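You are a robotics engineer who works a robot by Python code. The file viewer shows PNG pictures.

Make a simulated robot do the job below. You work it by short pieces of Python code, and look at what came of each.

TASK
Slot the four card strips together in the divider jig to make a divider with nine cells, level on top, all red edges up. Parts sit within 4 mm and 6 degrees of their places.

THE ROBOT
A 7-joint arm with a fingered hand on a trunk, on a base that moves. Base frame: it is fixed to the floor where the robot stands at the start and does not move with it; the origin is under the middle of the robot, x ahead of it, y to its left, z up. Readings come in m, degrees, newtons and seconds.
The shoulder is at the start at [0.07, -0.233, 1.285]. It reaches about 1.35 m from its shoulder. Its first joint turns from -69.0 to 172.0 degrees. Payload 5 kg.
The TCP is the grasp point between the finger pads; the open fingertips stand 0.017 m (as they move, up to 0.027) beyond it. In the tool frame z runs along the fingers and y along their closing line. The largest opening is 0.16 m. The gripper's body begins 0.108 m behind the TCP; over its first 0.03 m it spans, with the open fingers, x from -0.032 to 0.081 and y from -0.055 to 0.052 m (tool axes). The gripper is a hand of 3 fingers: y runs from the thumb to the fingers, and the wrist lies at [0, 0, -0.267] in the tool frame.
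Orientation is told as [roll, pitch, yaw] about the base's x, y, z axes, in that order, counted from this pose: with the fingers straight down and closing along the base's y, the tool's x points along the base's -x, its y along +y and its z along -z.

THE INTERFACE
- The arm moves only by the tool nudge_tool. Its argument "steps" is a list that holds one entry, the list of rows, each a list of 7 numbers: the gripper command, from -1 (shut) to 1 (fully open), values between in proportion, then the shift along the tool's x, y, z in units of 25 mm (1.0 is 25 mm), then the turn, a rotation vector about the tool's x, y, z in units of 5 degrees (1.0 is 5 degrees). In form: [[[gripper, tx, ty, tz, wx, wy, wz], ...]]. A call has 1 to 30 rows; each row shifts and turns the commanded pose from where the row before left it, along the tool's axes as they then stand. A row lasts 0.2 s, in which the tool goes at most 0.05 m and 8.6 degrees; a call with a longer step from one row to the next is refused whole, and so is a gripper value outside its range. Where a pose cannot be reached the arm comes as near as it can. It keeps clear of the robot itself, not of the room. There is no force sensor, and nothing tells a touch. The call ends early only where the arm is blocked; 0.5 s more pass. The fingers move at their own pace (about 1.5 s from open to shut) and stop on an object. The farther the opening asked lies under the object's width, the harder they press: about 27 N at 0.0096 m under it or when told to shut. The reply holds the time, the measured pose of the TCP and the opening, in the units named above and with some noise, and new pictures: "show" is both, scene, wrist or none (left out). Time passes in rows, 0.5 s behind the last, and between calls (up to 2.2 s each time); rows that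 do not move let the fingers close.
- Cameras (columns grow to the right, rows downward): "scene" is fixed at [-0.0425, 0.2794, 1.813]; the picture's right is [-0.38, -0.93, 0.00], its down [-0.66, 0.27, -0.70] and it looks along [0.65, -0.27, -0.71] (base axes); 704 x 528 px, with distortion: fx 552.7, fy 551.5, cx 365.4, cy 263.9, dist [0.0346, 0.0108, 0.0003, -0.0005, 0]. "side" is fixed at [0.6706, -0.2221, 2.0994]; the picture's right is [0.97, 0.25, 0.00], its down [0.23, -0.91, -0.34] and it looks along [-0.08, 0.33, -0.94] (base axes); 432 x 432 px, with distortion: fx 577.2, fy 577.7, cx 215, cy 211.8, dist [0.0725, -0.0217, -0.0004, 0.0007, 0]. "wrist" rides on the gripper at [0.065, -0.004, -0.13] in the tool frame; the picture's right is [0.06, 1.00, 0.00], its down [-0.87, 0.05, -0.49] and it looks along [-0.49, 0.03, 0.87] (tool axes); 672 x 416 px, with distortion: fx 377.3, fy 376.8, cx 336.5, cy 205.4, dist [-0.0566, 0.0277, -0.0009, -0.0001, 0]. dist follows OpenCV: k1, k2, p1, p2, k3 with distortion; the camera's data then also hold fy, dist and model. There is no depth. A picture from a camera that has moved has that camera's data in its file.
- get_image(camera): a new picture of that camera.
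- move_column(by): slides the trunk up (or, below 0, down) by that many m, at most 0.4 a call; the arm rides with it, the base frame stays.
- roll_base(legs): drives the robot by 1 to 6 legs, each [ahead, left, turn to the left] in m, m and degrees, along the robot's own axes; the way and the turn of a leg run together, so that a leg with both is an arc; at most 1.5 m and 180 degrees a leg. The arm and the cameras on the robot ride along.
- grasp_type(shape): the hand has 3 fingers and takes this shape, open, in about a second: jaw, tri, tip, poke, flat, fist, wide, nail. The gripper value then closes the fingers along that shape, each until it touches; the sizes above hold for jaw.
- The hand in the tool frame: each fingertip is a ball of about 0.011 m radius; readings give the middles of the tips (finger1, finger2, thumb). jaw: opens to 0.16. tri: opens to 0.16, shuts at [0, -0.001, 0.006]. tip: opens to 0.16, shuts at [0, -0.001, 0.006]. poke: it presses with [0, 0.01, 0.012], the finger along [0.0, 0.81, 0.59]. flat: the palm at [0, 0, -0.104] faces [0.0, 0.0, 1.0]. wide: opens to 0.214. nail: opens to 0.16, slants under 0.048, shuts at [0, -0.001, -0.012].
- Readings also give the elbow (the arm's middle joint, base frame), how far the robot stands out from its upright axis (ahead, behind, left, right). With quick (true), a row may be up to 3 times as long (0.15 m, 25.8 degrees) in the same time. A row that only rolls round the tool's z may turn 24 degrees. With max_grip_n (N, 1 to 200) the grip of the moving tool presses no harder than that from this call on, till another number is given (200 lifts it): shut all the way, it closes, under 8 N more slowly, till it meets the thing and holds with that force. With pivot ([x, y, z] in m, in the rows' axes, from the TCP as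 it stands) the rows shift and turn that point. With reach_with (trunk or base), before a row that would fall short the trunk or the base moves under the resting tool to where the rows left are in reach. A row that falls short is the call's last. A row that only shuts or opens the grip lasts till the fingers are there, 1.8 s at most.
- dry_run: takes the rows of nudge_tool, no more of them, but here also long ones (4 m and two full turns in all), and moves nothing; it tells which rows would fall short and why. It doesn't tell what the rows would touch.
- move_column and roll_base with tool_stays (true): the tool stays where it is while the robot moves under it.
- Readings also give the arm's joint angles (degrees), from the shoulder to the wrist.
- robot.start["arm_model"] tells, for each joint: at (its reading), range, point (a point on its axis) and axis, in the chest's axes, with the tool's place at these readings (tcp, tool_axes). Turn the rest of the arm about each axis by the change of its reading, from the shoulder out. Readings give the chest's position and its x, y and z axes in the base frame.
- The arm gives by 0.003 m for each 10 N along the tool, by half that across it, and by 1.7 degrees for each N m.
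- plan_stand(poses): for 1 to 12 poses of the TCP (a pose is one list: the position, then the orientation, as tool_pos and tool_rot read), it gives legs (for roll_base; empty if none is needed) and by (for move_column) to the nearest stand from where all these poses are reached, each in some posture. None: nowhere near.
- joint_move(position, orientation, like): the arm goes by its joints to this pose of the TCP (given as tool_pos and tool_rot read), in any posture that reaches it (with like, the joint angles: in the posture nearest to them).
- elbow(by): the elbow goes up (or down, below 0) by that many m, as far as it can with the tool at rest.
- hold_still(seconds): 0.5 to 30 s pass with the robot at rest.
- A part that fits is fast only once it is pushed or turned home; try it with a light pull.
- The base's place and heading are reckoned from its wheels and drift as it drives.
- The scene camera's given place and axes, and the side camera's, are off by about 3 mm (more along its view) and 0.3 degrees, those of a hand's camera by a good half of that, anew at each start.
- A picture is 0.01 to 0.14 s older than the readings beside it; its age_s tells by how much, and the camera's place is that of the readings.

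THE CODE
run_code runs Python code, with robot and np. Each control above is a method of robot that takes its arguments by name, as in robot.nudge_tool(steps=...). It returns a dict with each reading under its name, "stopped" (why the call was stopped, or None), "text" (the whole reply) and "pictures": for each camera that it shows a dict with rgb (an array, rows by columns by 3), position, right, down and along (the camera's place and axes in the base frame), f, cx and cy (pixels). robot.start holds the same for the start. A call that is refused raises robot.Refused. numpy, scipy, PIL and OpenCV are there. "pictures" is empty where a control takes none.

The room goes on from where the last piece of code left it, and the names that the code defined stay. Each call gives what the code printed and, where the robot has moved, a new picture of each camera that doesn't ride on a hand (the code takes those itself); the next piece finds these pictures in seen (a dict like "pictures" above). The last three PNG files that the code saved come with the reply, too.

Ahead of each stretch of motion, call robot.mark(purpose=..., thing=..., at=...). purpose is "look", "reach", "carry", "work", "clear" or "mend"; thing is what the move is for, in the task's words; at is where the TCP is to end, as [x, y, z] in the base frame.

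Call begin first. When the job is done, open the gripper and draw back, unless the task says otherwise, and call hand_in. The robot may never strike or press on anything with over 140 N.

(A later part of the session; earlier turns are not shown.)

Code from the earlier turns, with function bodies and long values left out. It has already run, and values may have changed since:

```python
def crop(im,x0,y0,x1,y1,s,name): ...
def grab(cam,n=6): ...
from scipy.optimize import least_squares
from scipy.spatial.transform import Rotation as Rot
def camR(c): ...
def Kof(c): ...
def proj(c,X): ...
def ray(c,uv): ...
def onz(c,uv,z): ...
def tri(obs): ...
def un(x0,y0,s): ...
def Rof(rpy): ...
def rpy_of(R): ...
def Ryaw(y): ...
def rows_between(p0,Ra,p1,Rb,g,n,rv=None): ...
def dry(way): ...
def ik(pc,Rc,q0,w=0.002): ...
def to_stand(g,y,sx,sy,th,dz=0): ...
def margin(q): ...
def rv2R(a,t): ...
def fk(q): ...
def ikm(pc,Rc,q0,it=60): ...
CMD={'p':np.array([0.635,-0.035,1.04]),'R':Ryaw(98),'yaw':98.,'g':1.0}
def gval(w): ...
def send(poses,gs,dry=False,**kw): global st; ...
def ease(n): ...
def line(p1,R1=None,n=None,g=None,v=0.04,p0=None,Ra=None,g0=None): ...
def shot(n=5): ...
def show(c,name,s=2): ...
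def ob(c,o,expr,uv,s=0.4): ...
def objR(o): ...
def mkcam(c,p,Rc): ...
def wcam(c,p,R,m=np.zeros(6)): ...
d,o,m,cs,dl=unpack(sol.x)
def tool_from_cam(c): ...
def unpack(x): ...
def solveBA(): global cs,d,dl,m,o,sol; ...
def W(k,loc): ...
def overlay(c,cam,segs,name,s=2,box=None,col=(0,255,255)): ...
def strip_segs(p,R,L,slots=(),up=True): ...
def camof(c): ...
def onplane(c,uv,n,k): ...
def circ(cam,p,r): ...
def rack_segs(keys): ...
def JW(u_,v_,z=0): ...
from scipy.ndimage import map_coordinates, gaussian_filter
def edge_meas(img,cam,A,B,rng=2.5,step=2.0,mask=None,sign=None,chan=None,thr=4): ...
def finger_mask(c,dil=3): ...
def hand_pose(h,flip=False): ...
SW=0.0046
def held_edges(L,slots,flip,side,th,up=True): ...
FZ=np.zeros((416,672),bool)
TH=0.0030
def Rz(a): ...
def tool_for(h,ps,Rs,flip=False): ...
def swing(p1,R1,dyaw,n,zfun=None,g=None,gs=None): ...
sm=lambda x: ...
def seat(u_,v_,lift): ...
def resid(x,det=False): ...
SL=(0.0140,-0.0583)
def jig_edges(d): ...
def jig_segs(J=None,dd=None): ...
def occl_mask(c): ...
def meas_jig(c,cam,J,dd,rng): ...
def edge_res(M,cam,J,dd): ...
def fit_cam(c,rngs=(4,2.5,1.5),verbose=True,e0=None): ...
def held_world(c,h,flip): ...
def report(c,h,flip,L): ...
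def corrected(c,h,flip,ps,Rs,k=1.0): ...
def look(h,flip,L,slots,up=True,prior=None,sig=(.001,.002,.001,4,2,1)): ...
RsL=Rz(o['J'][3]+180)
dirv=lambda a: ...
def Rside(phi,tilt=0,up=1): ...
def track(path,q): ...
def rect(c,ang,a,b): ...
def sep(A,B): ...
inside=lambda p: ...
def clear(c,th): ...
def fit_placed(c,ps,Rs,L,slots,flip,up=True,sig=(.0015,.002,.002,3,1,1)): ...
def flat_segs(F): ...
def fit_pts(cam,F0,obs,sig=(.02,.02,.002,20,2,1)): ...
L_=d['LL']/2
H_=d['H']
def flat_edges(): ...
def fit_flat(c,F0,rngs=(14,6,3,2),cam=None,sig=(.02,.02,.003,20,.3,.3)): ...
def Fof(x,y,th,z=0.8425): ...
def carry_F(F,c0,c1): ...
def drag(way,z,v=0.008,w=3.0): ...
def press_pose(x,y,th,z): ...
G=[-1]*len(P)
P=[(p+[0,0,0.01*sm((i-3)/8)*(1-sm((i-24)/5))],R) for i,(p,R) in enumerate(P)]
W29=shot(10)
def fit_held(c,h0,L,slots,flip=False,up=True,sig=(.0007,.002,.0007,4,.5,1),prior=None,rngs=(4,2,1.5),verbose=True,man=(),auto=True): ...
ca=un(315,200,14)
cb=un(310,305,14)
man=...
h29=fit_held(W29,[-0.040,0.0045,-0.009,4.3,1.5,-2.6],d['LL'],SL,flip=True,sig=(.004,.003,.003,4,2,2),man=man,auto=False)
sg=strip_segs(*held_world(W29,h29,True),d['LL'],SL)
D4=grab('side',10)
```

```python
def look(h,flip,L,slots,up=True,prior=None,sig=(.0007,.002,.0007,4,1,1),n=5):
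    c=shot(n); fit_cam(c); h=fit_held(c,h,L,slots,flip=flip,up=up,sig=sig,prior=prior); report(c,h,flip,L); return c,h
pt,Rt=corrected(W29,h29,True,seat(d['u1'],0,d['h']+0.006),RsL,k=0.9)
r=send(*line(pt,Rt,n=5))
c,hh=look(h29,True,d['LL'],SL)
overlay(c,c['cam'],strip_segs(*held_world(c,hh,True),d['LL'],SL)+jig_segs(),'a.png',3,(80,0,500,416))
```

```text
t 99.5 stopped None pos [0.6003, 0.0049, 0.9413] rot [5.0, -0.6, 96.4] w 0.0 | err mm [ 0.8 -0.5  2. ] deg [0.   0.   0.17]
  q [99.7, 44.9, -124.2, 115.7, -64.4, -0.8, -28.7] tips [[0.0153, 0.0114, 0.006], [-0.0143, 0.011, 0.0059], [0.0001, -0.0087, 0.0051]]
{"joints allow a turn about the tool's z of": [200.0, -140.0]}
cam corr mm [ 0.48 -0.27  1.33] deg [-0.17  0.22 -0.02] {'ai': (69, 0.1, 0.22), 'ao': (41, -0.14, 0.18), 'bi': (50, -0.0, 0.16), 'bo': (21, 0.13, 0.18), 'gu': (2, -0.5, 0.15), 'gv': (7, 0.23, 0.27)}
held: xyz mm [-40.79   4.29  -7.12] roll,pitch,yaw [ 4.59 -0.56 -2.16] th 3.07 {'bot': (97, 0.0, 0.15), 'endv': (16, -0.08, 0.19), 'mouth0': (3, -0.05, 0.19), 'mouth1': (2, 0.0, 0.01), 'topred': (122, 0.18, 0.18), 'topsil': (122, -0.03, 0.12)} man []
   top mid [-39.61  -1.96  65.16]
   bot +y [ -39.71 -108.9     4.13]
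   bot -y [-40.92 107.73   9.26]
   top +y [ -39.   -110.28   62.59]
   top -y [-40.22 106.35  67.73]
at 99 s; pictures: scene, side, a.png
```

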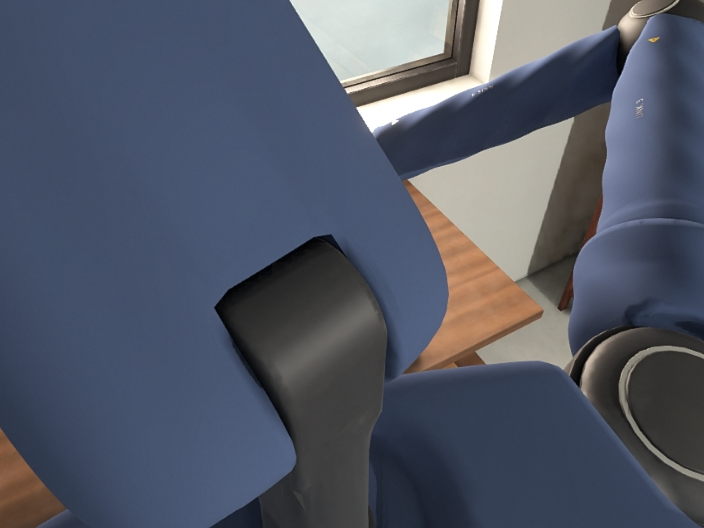

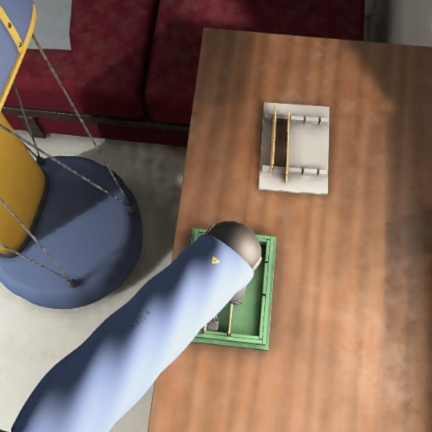

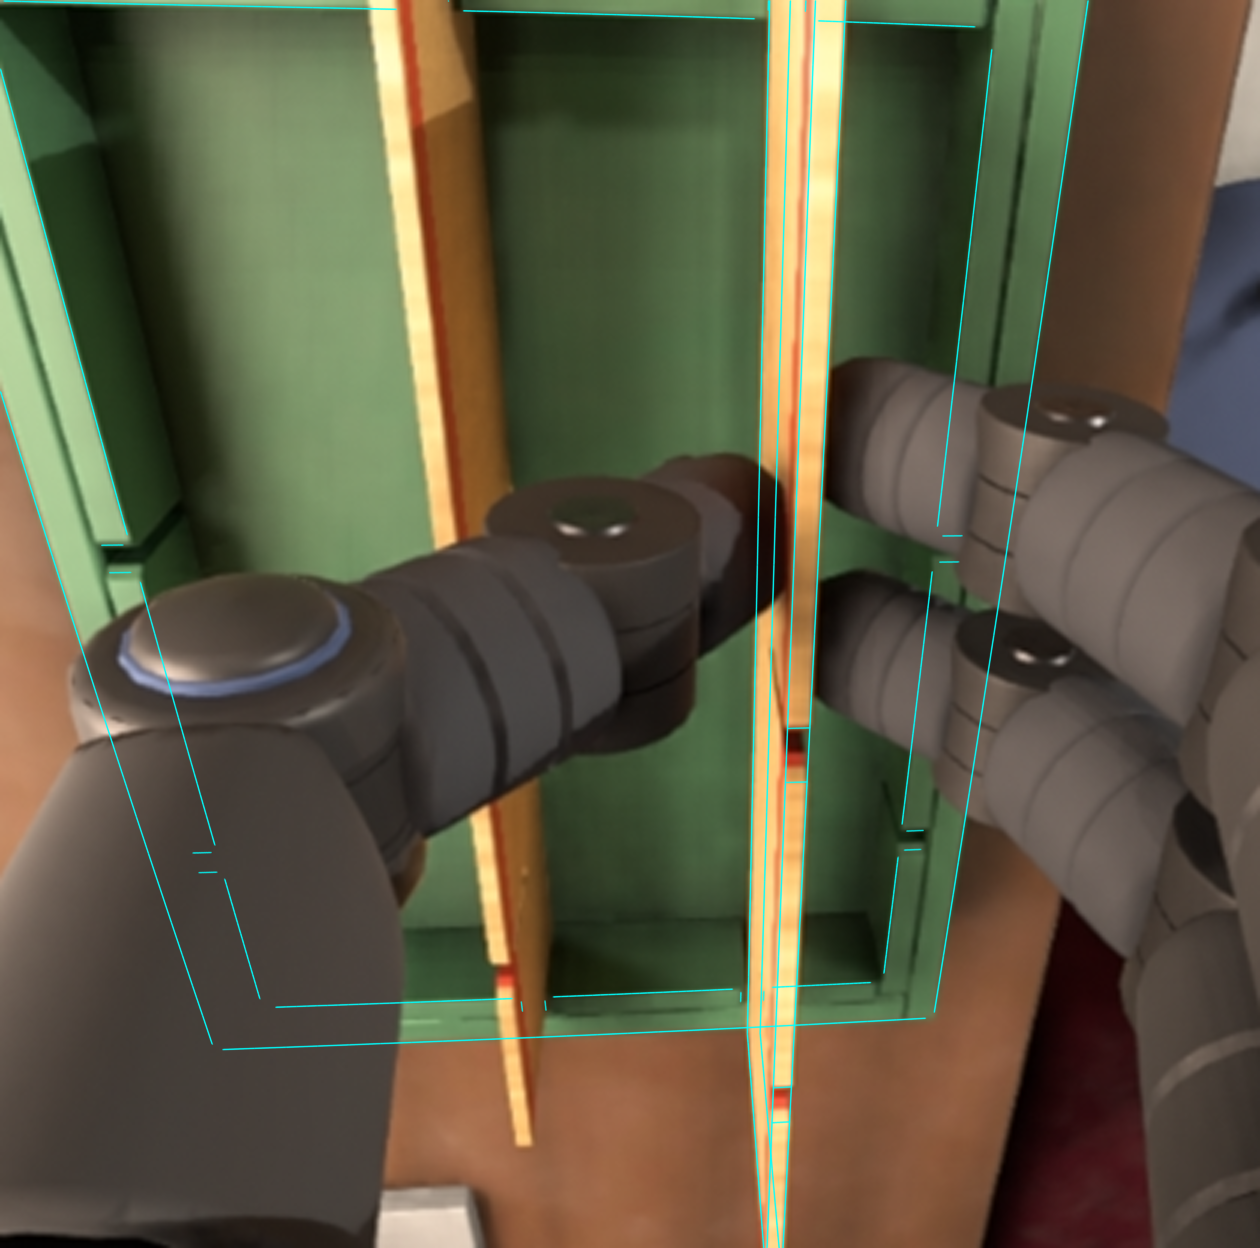

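```python
pt,Rt=corrected(c,hh,True,seat(-0.0414,0,d['h']+0.0035),RsL,k=0.8)
r=send(*line(pt,Rt,n=3))
c,hh=look(hh,True,d['LL'],SL)
overlay(c,c['cam'],strip_segs(*held_world(c,hh,True),d['LL'],SL)+jig_segs(),'a.png',8,(270,270,400,416))
```

```text
t 100.4 stopped None pos [0.5975, 0.0074, 0.9374] rot [4.5, 0.4, 96.1] w 0.0 | err mm [0.1 0.5 0.3] deg [0.07 0.1  0.13]
  q [99.5, 44.5, -124.3, 116.5, -64.7, -2.3, -27.2] tips [[0.0153, 0.0114, 0.006], [-0.0143, 0.011, 0.0059], [0.0001, -0.0087, 0.0051]]
{"joints allow a turn about the tool's z of": [200.0, -150.0]}
cam corr mm [1.78 1.77 0.56] deg [-0.1   0.25 -0.1 ] {'ai': (70, 0.01, 0.2), 'ao': (46, -0.11, 0.33), 'bi': (32, -0.01, 0.15), 'bo': (21, 0.11, 0.19), 'gu': (3, -0.09, 0.74), 'gv': (7, 0.28, 0.1)}
held: xyz mm [-40.75   4.29  -7.13] roll,pitch,yaw [ 4.61 -0.59 -2.16] th 3.08 {'bot': (98, 0.02, 0.16), 'endv': (16, -0.14, 0.24), 'mouth0': (3, -0.05, 0.17), 'mouth1': (2, 0.02, 0.01), 'topred': (121, 0.18, 0.18), 'topsil': (122, -0.04, 0.13)} man []
   top mid [-41.96   0.38  61.72]
   bot +y [ -42.04 -107.6     2.57]
   bot -y [-41.96 109.09   3.91]
   top +y [ -42.   -107.97   61.05]
   top -y [-41.92 108.72  62.39]
at 100 s; pictures: scene, side, a.png
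```

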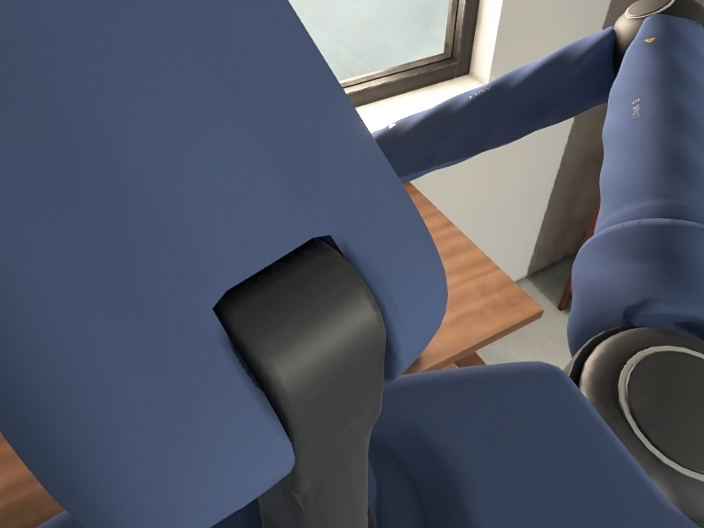

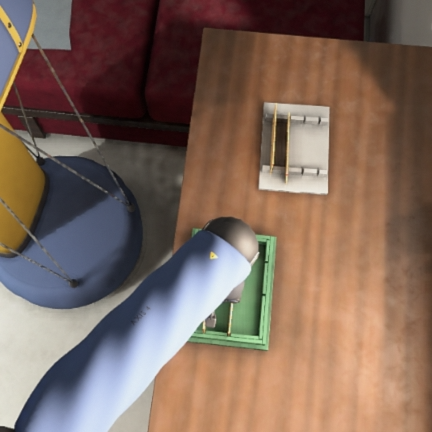

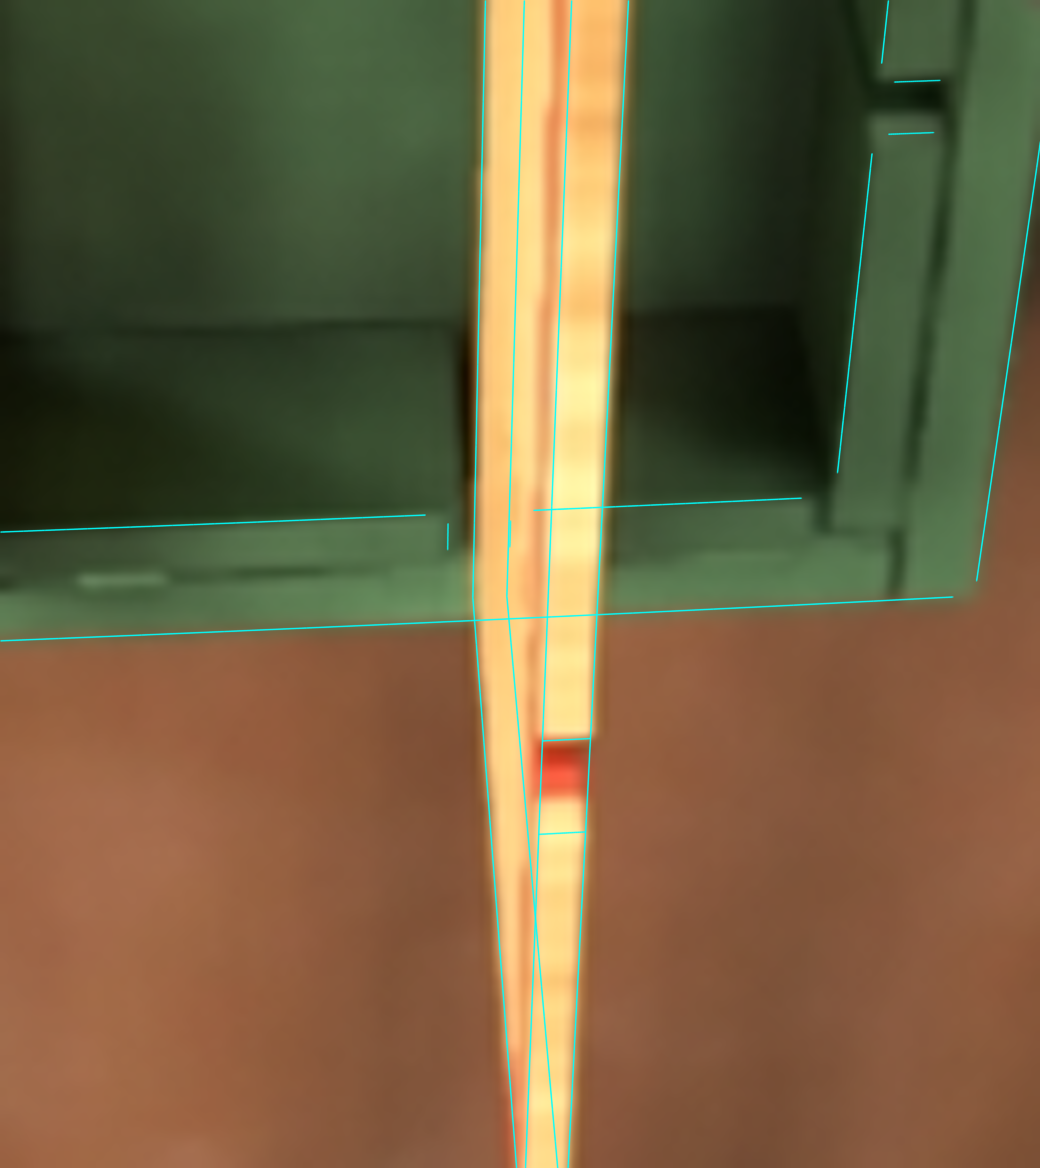

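```python
pt,Rt=corrected(c,hh,True,seat(-0.0413,0,d['h']-0.007),RsL,k=0.4)
P1,G1=line(pt+[0,0,0.009],Rt,n=1); P2,G2=line(pt,Rt,n=4,p0=P1[-1][0],Ra=Rt)
r=send(P1+P2,G1+G2)
c,hh=look(hh,True,d['LL'],SL); show(c,'a.png')
```

```text
t 101.7 stopped None pos [0.5976, 0.0083, 0.9289] rot [4.6, 0.9, 95.9] w 0.0 | err mm [-0.5  1.7  1.8] deg [-0.29  0.18 -0.08]
  q [98.6, 43.8, -124.4, 115.5, -64.6, -2.7, -27.4] tips [[0.0153, 0.0114, 0.006], [-0.0153, 0.0131, 0.006], [0.0001, -0.0087, 0.0051]]
{"joints allow a turn about the tool's z of": [200.0, -150.0]}
cam corr mm [ 0.45 -0.35  1.07] deg [-0.06  0.27 -0.01] {'ai': (72, 0.08, 0.23), 'ao': (49, -0.11, 0.25), 'bi': (56, -0.0, 0.16), 'bo': (23, 0.09, 0.15), 'gu': (4, -0.43, 0.13), 'gv': (8, 0.4, 0.57)}
held: xyz mm [-39.01   4.14  -8.61] roll,pitch,yaw [ 4.78  2.9  -2.23] th 3.03 {'bot': (94, 0.02, 0.17), 'endv': (16, 0.7, 0.08), 'mouth0': (3, 0.02, 0.05), 'mouth1': (2, -0.11, 0.02), 'topred': (119, 0.17, 0.16), 'topsil': (120, -0.01, 0.2)} man []
   top mid [-41.06  -1.77  53.36]
   bot +y [ -40.54 -113.58    1.79]
   bot -y [-41.88 102.69 -11.81]
   top +y [ -40.38 -109.91   60.16]
   top -y [-41.73 106.36  46.56]
at 102 s; pictures: scene, side, a.png
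```

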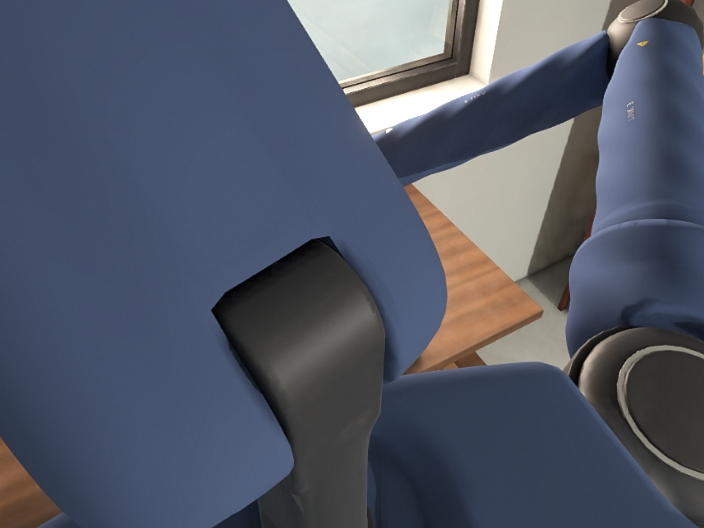

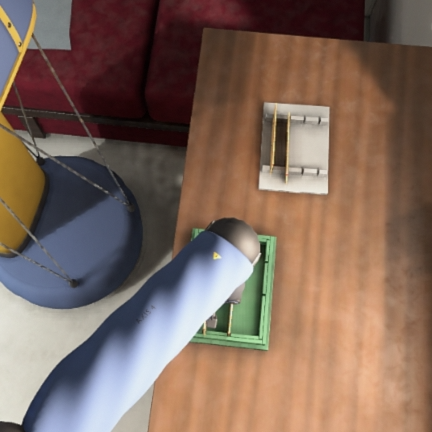

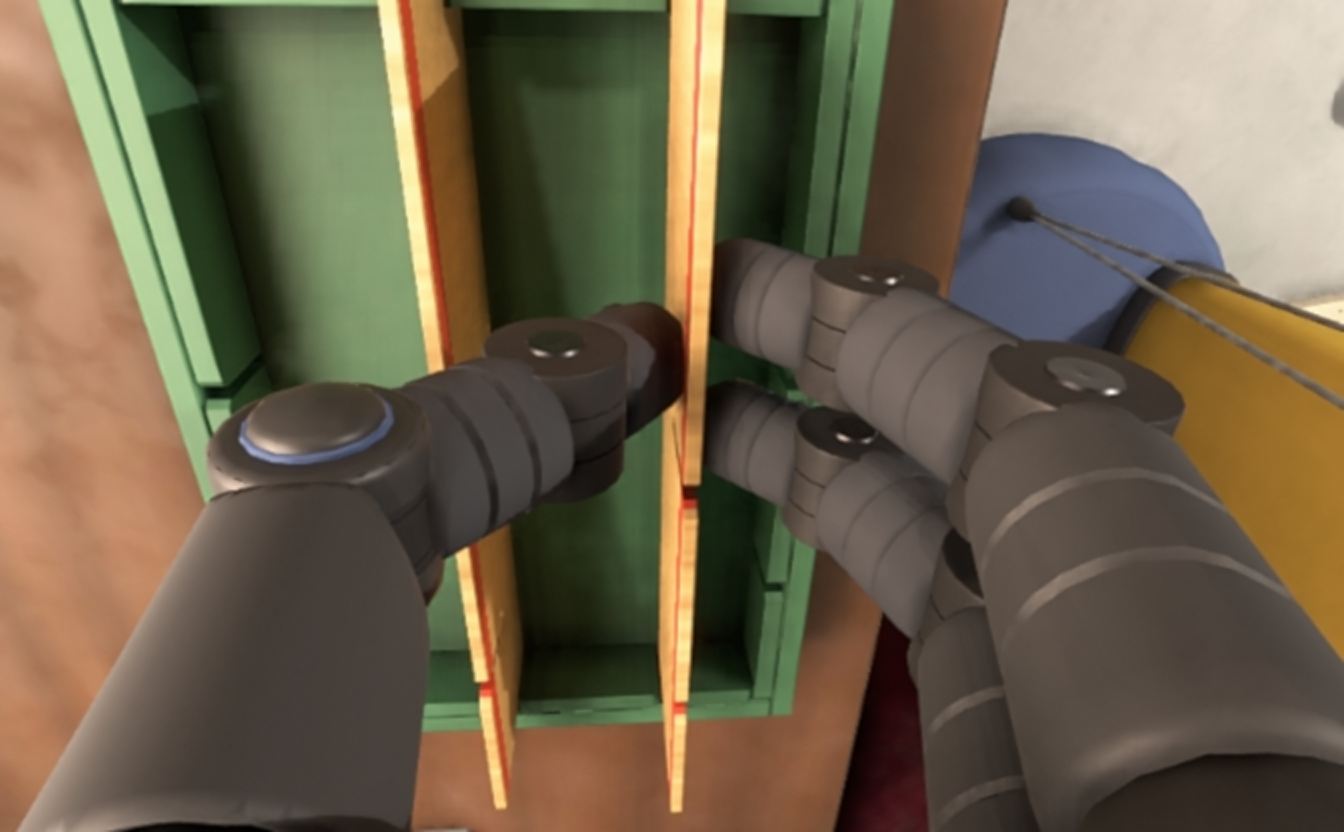

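```python
def vscan(c,h,flip,l,rng=10,chan=(.3,1,0),sgn=-1):
    cam=wcam(c,np.zeros(3),np.eye(3),m); p,R=hand_pose(h,flip); ys=np.arange(-rng,rng+.01,.25)
    q=proj(cam,p+R@np.array(l))[0]; q2=proj(cam,p+R@(np.array(l)+[0,.002,0]))[0]; dv=(q2-q)/(q2-q)[1]
    pr=np.mean([map_coordinates(c['f32']@np.array(chan,float),[q[1]+ys,q[0]+ys*dv[0]+e],order=3) for e in(-1,0,1)],0)
    g=(pr[4:]-pr[:-4])*sgn; i=np.argmax(g); i=min(max(i,1),len(g)-2); de=(g[i-1]-g[i+1])/(2*(g[i-1]-2*g[i]+g[i+1]))
    return q[1]+ys[2:-2][i]+de*.25
man=[(l,vscan(c,hh,True,l),.2) for l in((0,SL[0]+SW,0),(0,SL[1]+SW,0),(0,-L_,0))]; print(man)
h31=fit_held(c,hh,d['LL'],SL,flip=True,sig=(.004,.003,.004,4,3,2),man=man,auto=False); report(c,h31,True,d['LL']); W31=c
# the seated strip, for comparison
for l in((0,SL[1]+SW,0),(0,-L_,0)): print('L1',proj(c['cam'],seat(d['u2'],0,0)+RsL@np.array(l))*2+.5)
overlay(c,c['cam'],strip_segs(*held_world(c,h31,True),d['LL'],SL)+jig_segs()+strip_segs(seat(d['u2'],0,0),RsL,d['LL'],SL),'a.png',7,(215,230,405,416))
D4=grab('side',10); crop(D4['rgb'],175,290,275,355,12,'b.png')
```

```text
[((0, 0.0186, 0), np.float64(242.11815822763492), 0.2), ((0, -0.0537, 0), np.float64(350.4373651389284), 0.2), ((0, np.float64(-0.10834744368339881), 0), np.float64(415.30716749598434), 0.2)]
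held: xyz mm [-37.31   3.95 -10.79] roll,pitch,yaw [ 4.65  3.47 -2.24] th 3.0 {'bot': (92, 0.04, 0.11), 'endv': (16, 0.61, 0.08), 'topred': (119, 0.06, 0.16), 'topsil': (120, 0.0, 0.17)} man [-0.08  6.46 -0.83]
   top mid [-40.75  -3.45  55.54]
   bot +y [ -40.22 -115.76    5.08]
   bot -y [-41.81 100.35 -10.66]
   top +y [ -39.95 -111.51   63.41]
   top -y [-41.54 104.61  47.67]
L1 [[478.6241 679.9936]]
L1 [[498.1051 806.2502]]
at 102 s; pictures: a.png, b.png
```

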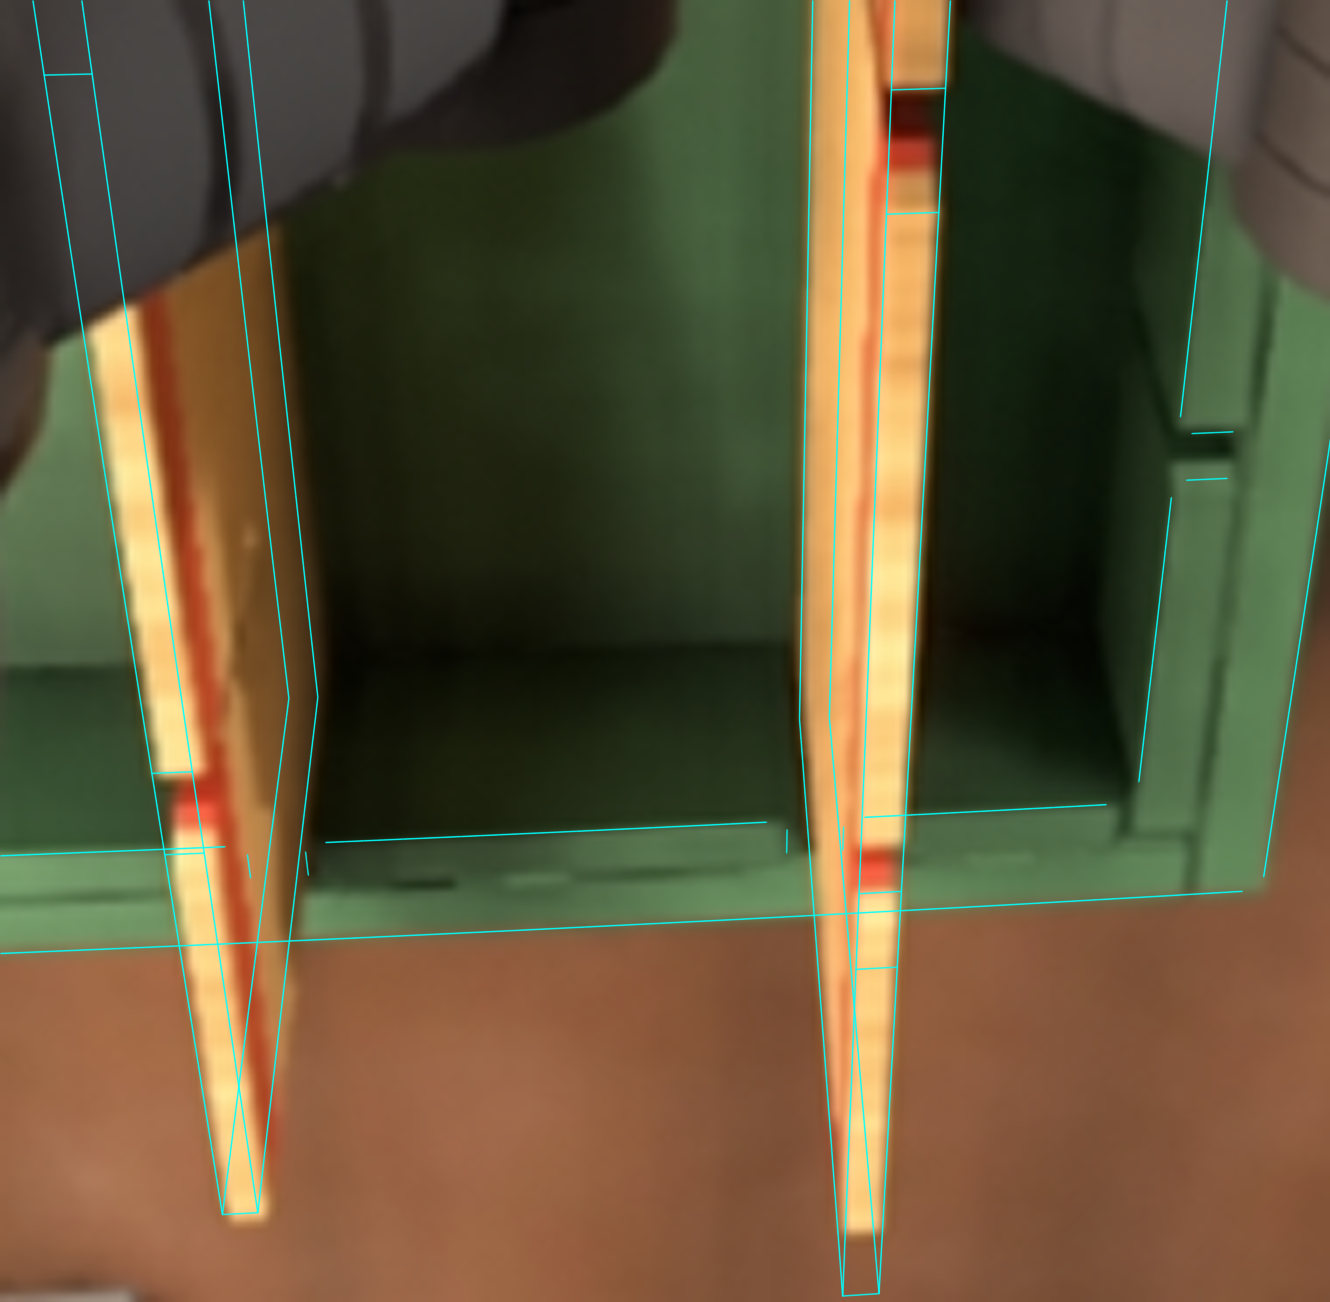

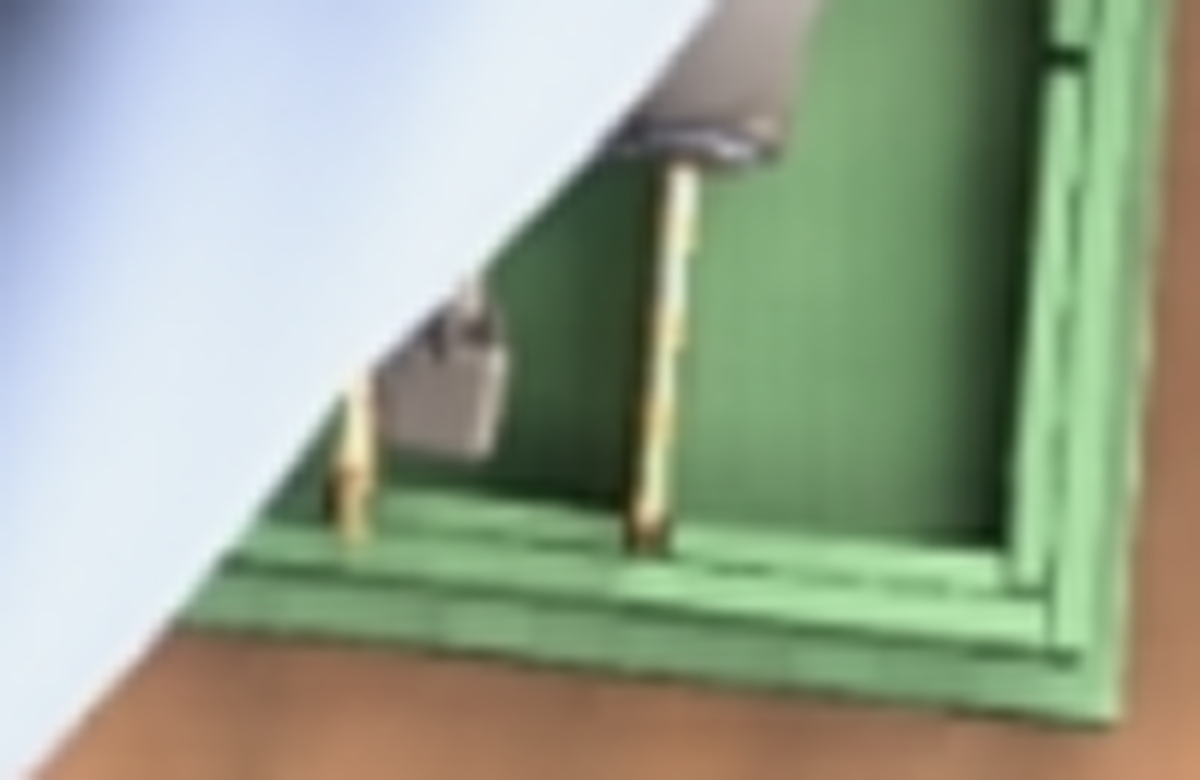

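```python
man[2]=(man[2][0],un(215,230,7)(0,1232)[1],.2)
h31=fit_held(c,hh,d['LL'],SL,flip=True,sig=(.004,.003,.004,4,3,2),man=man,auto=False); report(c,h31,True,d['LL'])
overlay(D4,cs['D0'],strip_segs(*held_world(c,h31,True),d['LL'],SL)+jig_segs(),'b.png',16,(190,310,250,350))
```

```text
held: xyz mm [-41.23   4.35  -4.79] roll,pitch,yaw [ 4.9   4.5  -2.25] th 3.07 {'bot': (92, 0.0, 0.17), 'endv': (16, -0.08, 0.08), 'topred': (119, 0.19, 0.16), 'topsil': (121, -0.02, 0.1)} man [-0.06  0.2  -0.09]
   top mid [-41.52   0.4   49.53]
   bot +y [ -40.55 -112.79    1.11]
   bot -y [-42.51 103.   -18.52]
   top +y [ -40.54 -107.49   59.35]
   top -y [-42.49 108.3   39.72]
at 102 s; pictures: b.png
```

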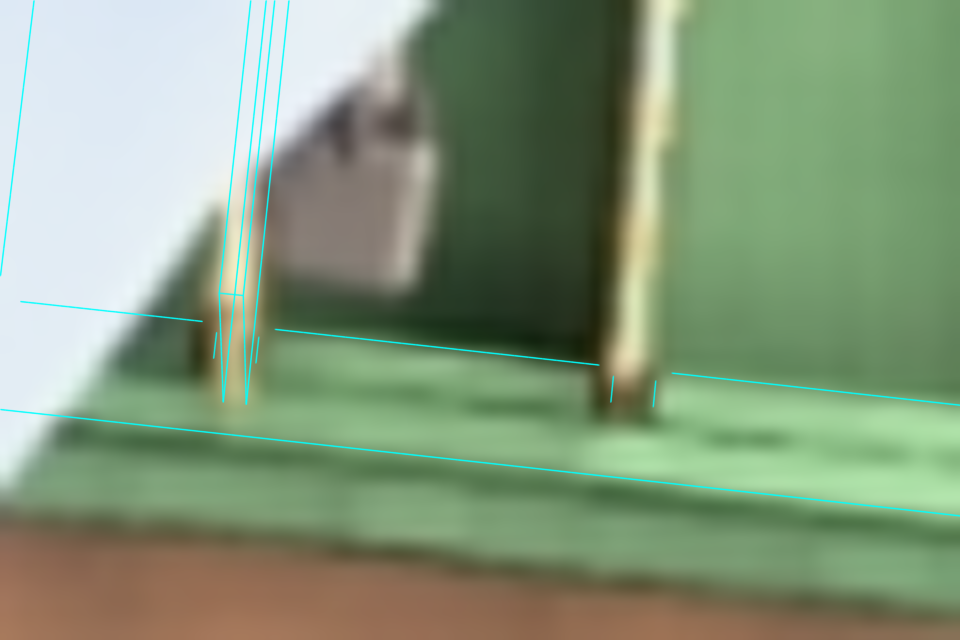

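```python
robot.mark(purpose="mend",thing="long card strip",at=tool_for(h31,seat(d['u1'],0,0),RsL,True)[0].tolist())
def tilted(u_,vfar,znear,pitch):
    """long strip pitched far end down by `pitch`; far lower corner at v=vfar, near lower corner at height znear"""
    Rs=objR(o['J'])@Rot.from_euler('x',-pitch,degrees=True).as_matrix()@Rz(180); RJ=objR(o['J'])
    far=RJ.T@Rs@[0,-L_,-H_]; near=RJ.T@Rs@[0,L_,-H_]
    return JW(u_,vfar-far[1],znear-near[2]),Rs
ps,Rs=tilted(-0.0414,0.1089,0.002,1.8)
pt,Rt=corrected(c,h31,True,ps,Rs,k=1.0); print((pt-CMD['p'])*1e3)
pm=CMD['p']+(pt-CMD['p'])*[.15,.15,.45]; Rm_=CMD['R']@Rot.from_rotvec(Rot.from_matrix(CMD['R'].T@Rt).as_rotvec()*.25).as_matrix()
P2,G2=line(pt,Rt,n=3,p0=pm,Ra=Rm_)
r=send([(pm,Rm_)]+P2,[-1]*4)
def vscan(c,h,flip,l,rng=8,chan=(.3,1,0),sgn=-1):
    cam=wcam(c,np.zeros(3),np.eye(3),m); p,R=hand_pose(h,flip); ys=np.arange(-rng,rng+.01,.25)
    q=proj(cam,p+R@np.array(l))[0]; q2=proj(cam,p+R@(np.array(l)+[0,.002,0]))[0]; dv=(q2-q)/(q2-q)[1]
    pr=np.mean([map_coordinates(c['f32']@np.array(chan,float),[q[1]+ys,q[0]+ys*dv[0]+e],order=3,mode='nearest') for e in(-1,0,1)],0)
    g=(pr[4:]-pr[:-4])*sgn; i=np.argmax(g); i=min(max(i,1),len(g)-2); de=(g[i-1]-g[i+1])/(2*(g[i-1]-2*g[i]+g[i+1])-1e-9)
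    return q[1]+ys[2:-2][i]+np.clip(de,-1,1)*.25 if g.max()>25 else None
def lookL(h,rng=12):
    c=shot(5); fit_cam(c)
    man=[(l,vscan(c,h,True,l,rng),.2) for l in((0,SL[0]+SW,0),(0,SL[1]+SW,0),(0,-L_,0))]; man=[a for a in man if a[1] is not None]; print([round(float(a[1]),2) for a in man])
    h=fit_held(c,h,d['LL'],SL,flip=True,sig=(.001,.003,.002,4,3,2),man=man,auto=False); report(c,h,True,d['LL']); return c,h
c,hh=lookL(h31)
overlay(c,c['cam'],strip_segs(*held_world(c,hh,True),d['LL'],SL)+jig_segs(),'a.png',7,(215,230,405,416))
```

```text
[-0.5839  2.2968  5.0725]
t 102.8 stopped None pos [0.598, 0.0086, 0.932] rot [4.4, -2.4, 95.7] w 0.0 | err mm [ 0.5 -0.3 -0.2] deg [-0.36 -0.12  0.23]
  q [98.5, 46.1, -123.6, 115.9, -62.8, -1.3, -29.1] tips [[0.0153, 0.0114, 0.006], [-0.0153, 0.0114, 0.0063], [0.0001, -0.0087, 0.0051]]
{"joints allow a turn about the tool's z of": [200.0, -140.0]}
cam corr mm [-0.31 -0.07  1.19] deg [-0.46  0.14 -0.09] {'ai': (74, 0.1, 0.24), 'ao': (44, -0.2, 0.23), 'bi': (20, 0.05, 0.09), 'bo': (21, 0.1, 0.16), 'gu': (2, -0.37, 0.16), 'gv': (7, 0.3, 0.38)}
[241.93, 355.71, 414.4]
held: xyz mm [-41.24   4.33  -5.54] roll,pitch,yaw [ 4.26  2.03 -2.37] th 3.07 {'bot': (95, 0.01, 0.18), 'endv': (16, -0.04, 0.19), 'topred': (119, 0.17, 0.2), 'topsil': (123, -0.03, 0.12)} man [-0.02  0.05 -0.02]
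   top mid [-41.6    2.53  56.39]
   bot +y [ -42.16 -105.65   -2.41]
   bot -y [-41.67 111.04  -1.77]
   top +y [ -41.84 -105.82   56.08]
   top -y [-41.35 110.87  56.71]
at 103 s; pictures: scene, side, a.png
```

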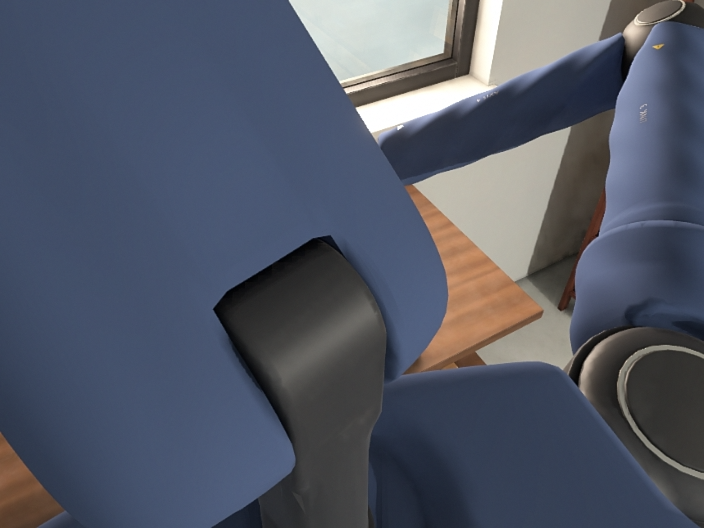

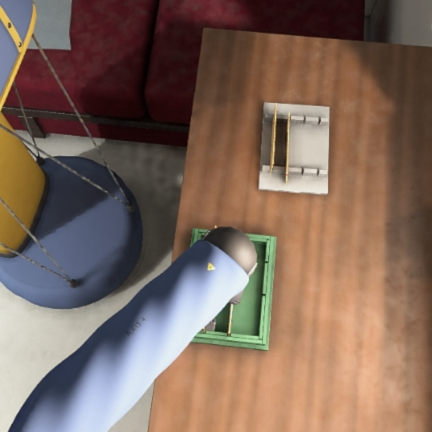

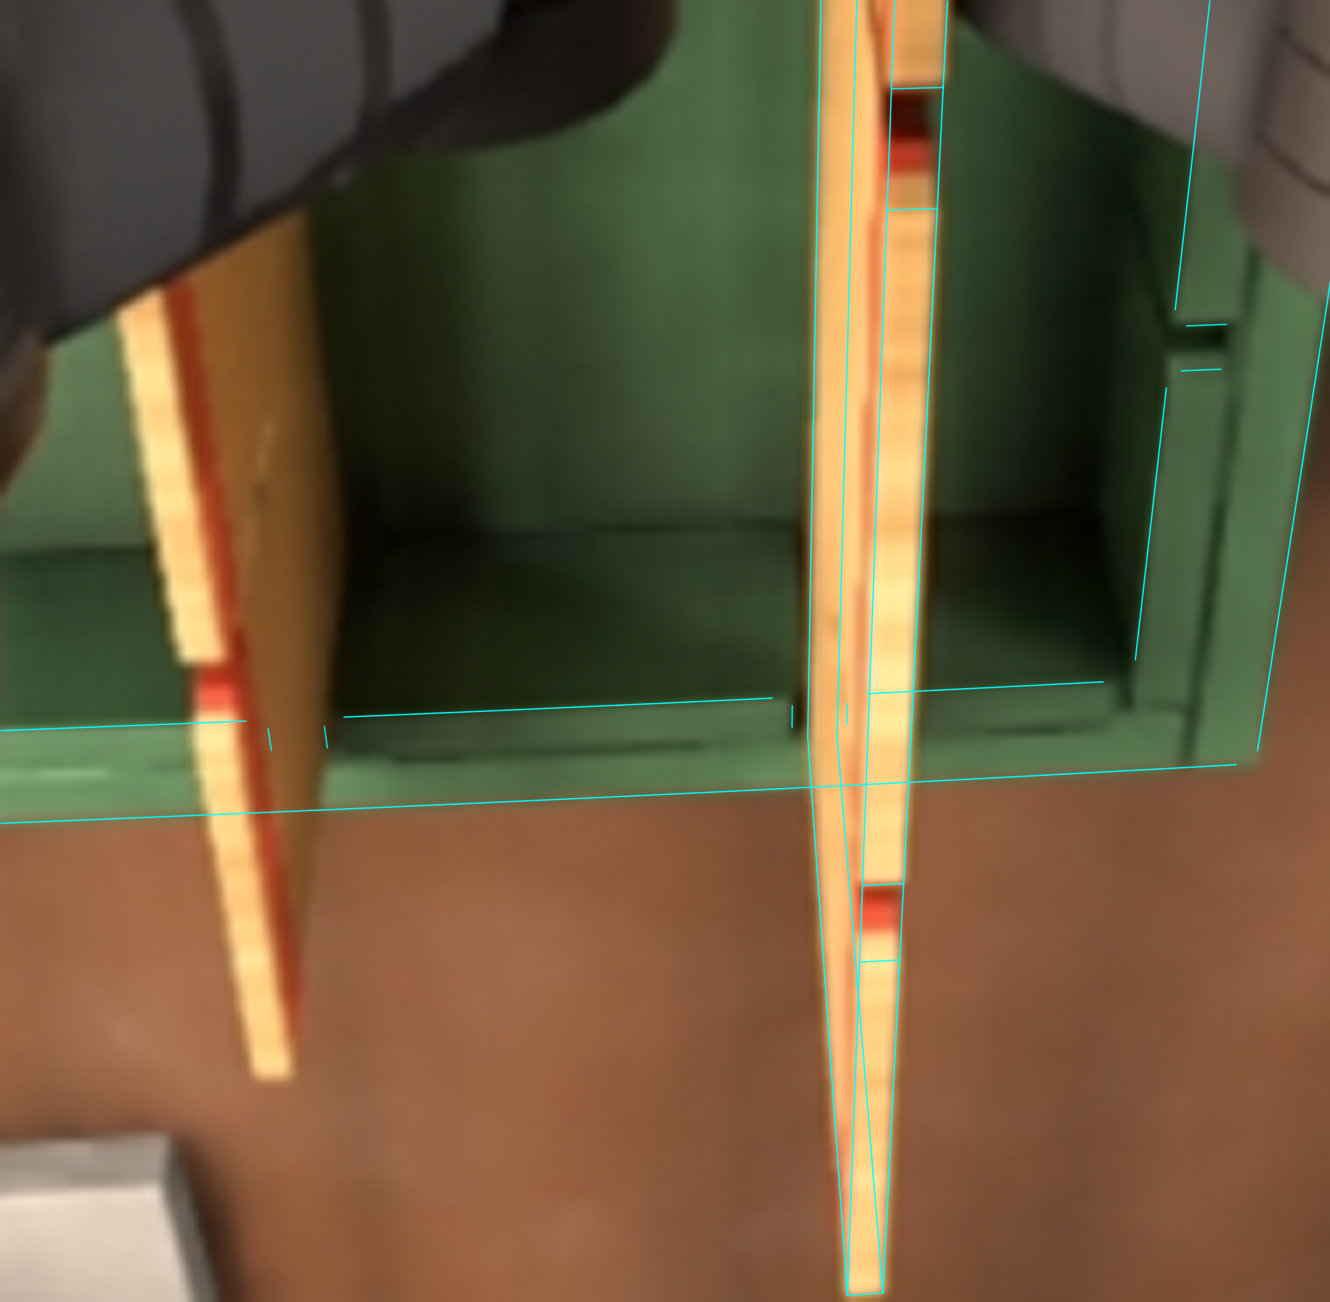

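```python
RJ=objR(o['J']); pt=CMD['p']+RJ@np.array([0.0003,-0.003,-0.001])
r=send(*line(pt,n=3))
def lookL(h,rng=12):
    c=shot(5); fit_cam(c)
    man=[(l,vscan(c,h,True,l,rng),.2) for l in((0,SL[0]+SW,0),(0,SL[1]+SW,0),(0,-L_,0))]; man=[a for a in man if a[1] is not None and a[1]<412]; print([round(float(a[1]),2) for a in man])
    h=fit_held(c,h,d['LL'],SL,flip=True,sig=(.001,.003,.002,4,3,2),man=man,auto=False); report(c,h,True,d['LL']); return c,h
c,hh=lookL(hh)
overlay(c,c['cam'],strip_segs(*held_world(c,hh,True),d['LL'],SL)+jig_segs(),'a.png',7,(215,230,405,416))
D4=grab('side',10); crop(D4['rgb'],175,215,275,355,8,'b.png')
```

```text
t 103.4 stopped None pos [0.5979, 0.0074, 0.9323] rot [4.6, -2.5, 95.7] w 0.0 | err mm [-0.3  1.5  1.1] deg [-0.28  0.08  0.24]
  q [98.5, 46.4, -123.6, 115.8, -62.7, -1.3, -29.3] tips [[0.0153, 0.0114, 0.006], [-0.0153, 0.0114, 0.0063], [0.0001, -0.0087, 0.0051]]
{"joints allow a turn about the tool's z of": [200.0, -140.0]}
cam corr mm [1.55 0.32 1.14] deg [-0.06  0.14 -0.04] {'ai': (74, 0.09, 0.21), 'ao': (42, -0.18, 0.23), 'bi': (20, 0.01, 0.12), 'bo': (22, 0.09, 0.15), 'gu': (2, -0.44, 0.13), 'gv': (7, 0.19, 0.28)}
[242.08, 355.71]
held: xyz mm [-41.09   4.28  -5.81] roll,pitch,yaw [ 4.29  2.2  -2.33] th 3.05 {'bot': (94, 0.02, 0.12), 'endv': (16, 0.05, 0.15), 'topred': (121, 0.17, 0.19), 'topsil': (122, -0.02, 0.11)} man [-0.01  0.01]
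   top mid [-41.48   1.23  56.57]
   bot +y [ -41.89 -106.51   -3.01]
   bot -y [-41.61 110.17  -0.81]
   top +y [ -41.63 -107.11   55.47]
   top -y [-41.34 109.58  57.67]
at 103 s; pictures: scene, side, a.png, b.png
```

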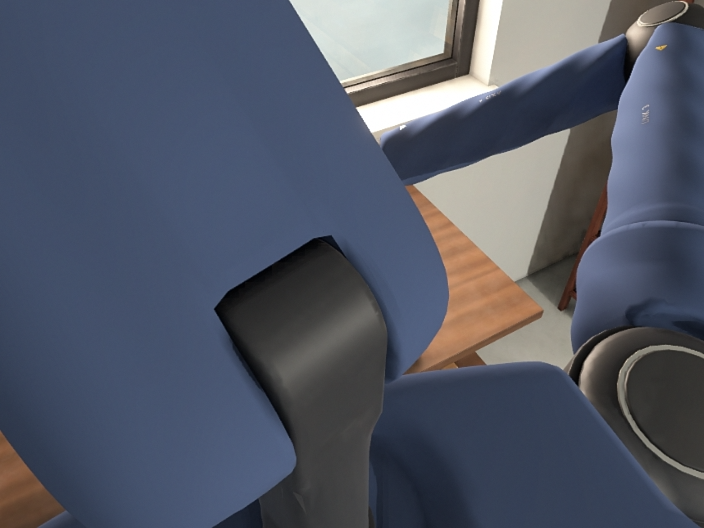

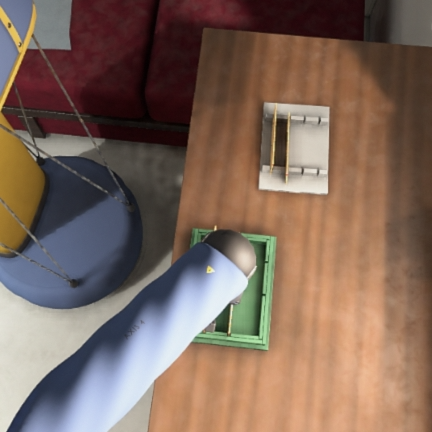

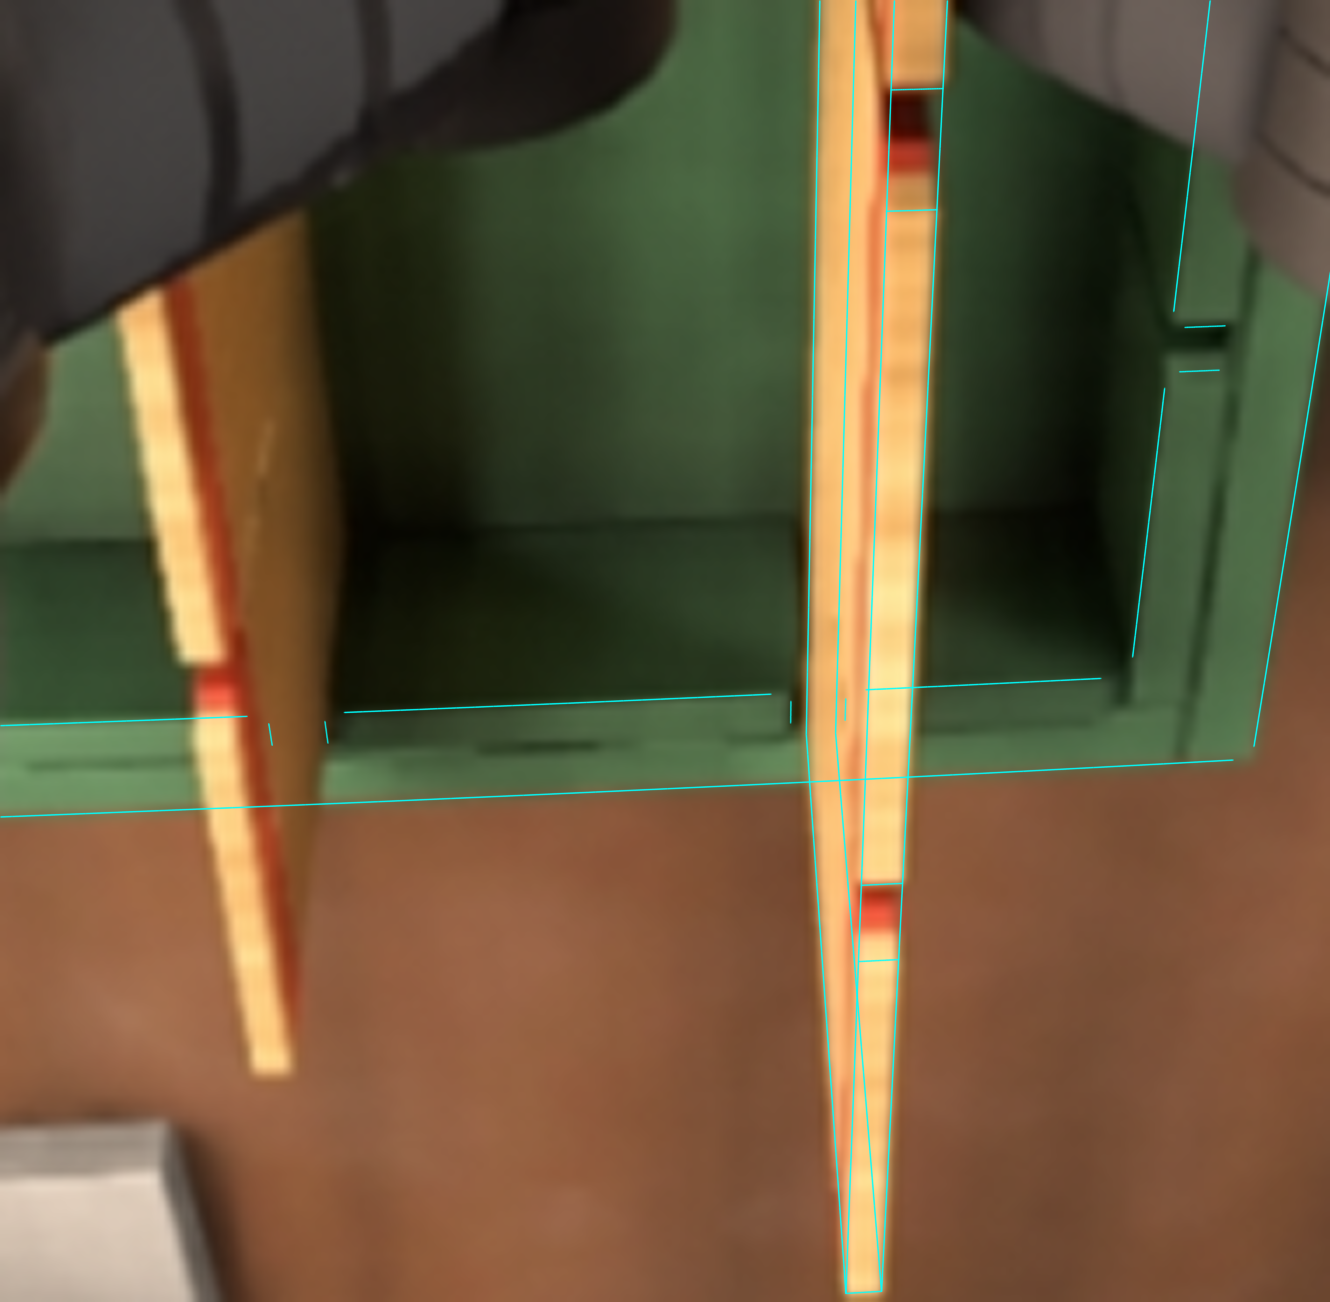

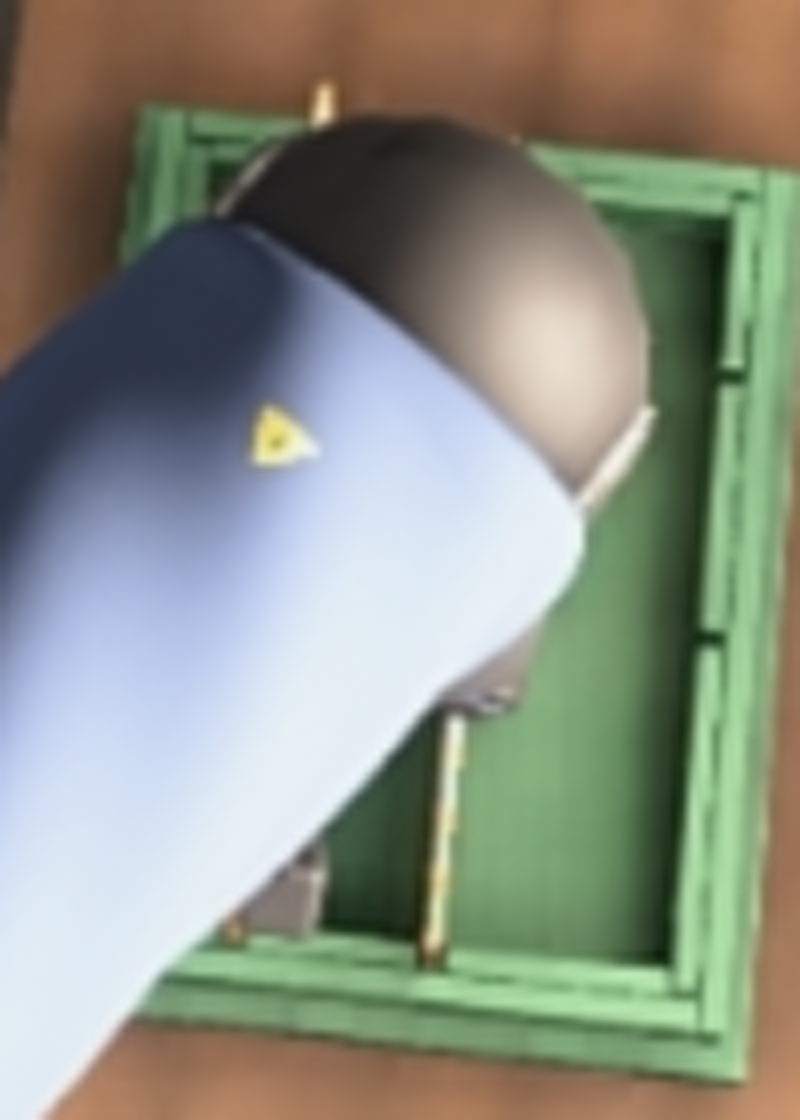

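```python
pt=CMD['p']+RJ@np.array([0.0,-0.0022,-0.002])
r=send([(CMD['p']+RJ@np.array([0,-0.0018,-0.0005]),CMD['R']),(pt+[0,0,0.0007],CMD['R']),(pt,CMD['R'])],[-1]*3)
c,hh=lookL(hh)
overlay(c,c['cam'],strip_segs(*held_world(c,hh,True),d['LL'],SL)+jig_segs(),'a.png',7,(215,230,405,416))
```

```text
t 104.2 stopped None pos [0.5981, 0.0041, 0.9315] rot [4.6, -2.8, 95.6] w 0.0 | err mm [-0.5  0.4  2.3] deg [0.02 0.11 0.14]
  q [98.3, 46.6, -123.6, 115.6, -62.5, -1.3, -29.8] tips [[0.0153, 0.0114, 0.006], [-0.0153, 0.0114, 0.0063], [0.0001, -0.0087, 0.0051]]
{"joints allow a turn about the tool's z of": [200.0, -140.0]}
cam corr mm [ 0.77 -0.94  1.8 ] deg [-0.03  0.22 -0.04] {'ai': (69, 0.1, 0.23), 'ao': (44, -0.13, 0.24), 'bi': (53, 0.03, 0.18), 'bo': (24, 0.04, 0.15), 'gu': (2, -1.04, 0.36), 'gv': (7, 0.31, 0.54)}
[243.15, 362.82]
held: xyz mm [-41.17   3.97  -7.39] roll,pitch,yaw [ 4.59 -0.61 -1.75] th 3.07 {'bot': (97, 0.01, 0.17), 'endv': (16, -0.02, 0.17), 'topred': (121, 0.2, 0.17), 'topsil': (121, -0.02, 0.1)} man [-0.01  0.01]
   top mid [-40.76  -2.41  57.47]
   bot +y [ -42.41 -107.01   -7.46]
   bot -y [-39.07 109.26   5.65]
   top +y [ -42.43 -110.55   50.91]
   top -y [-39.09 105.72  64.02]
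at 104 s; pictures: scene, side, a.png
```

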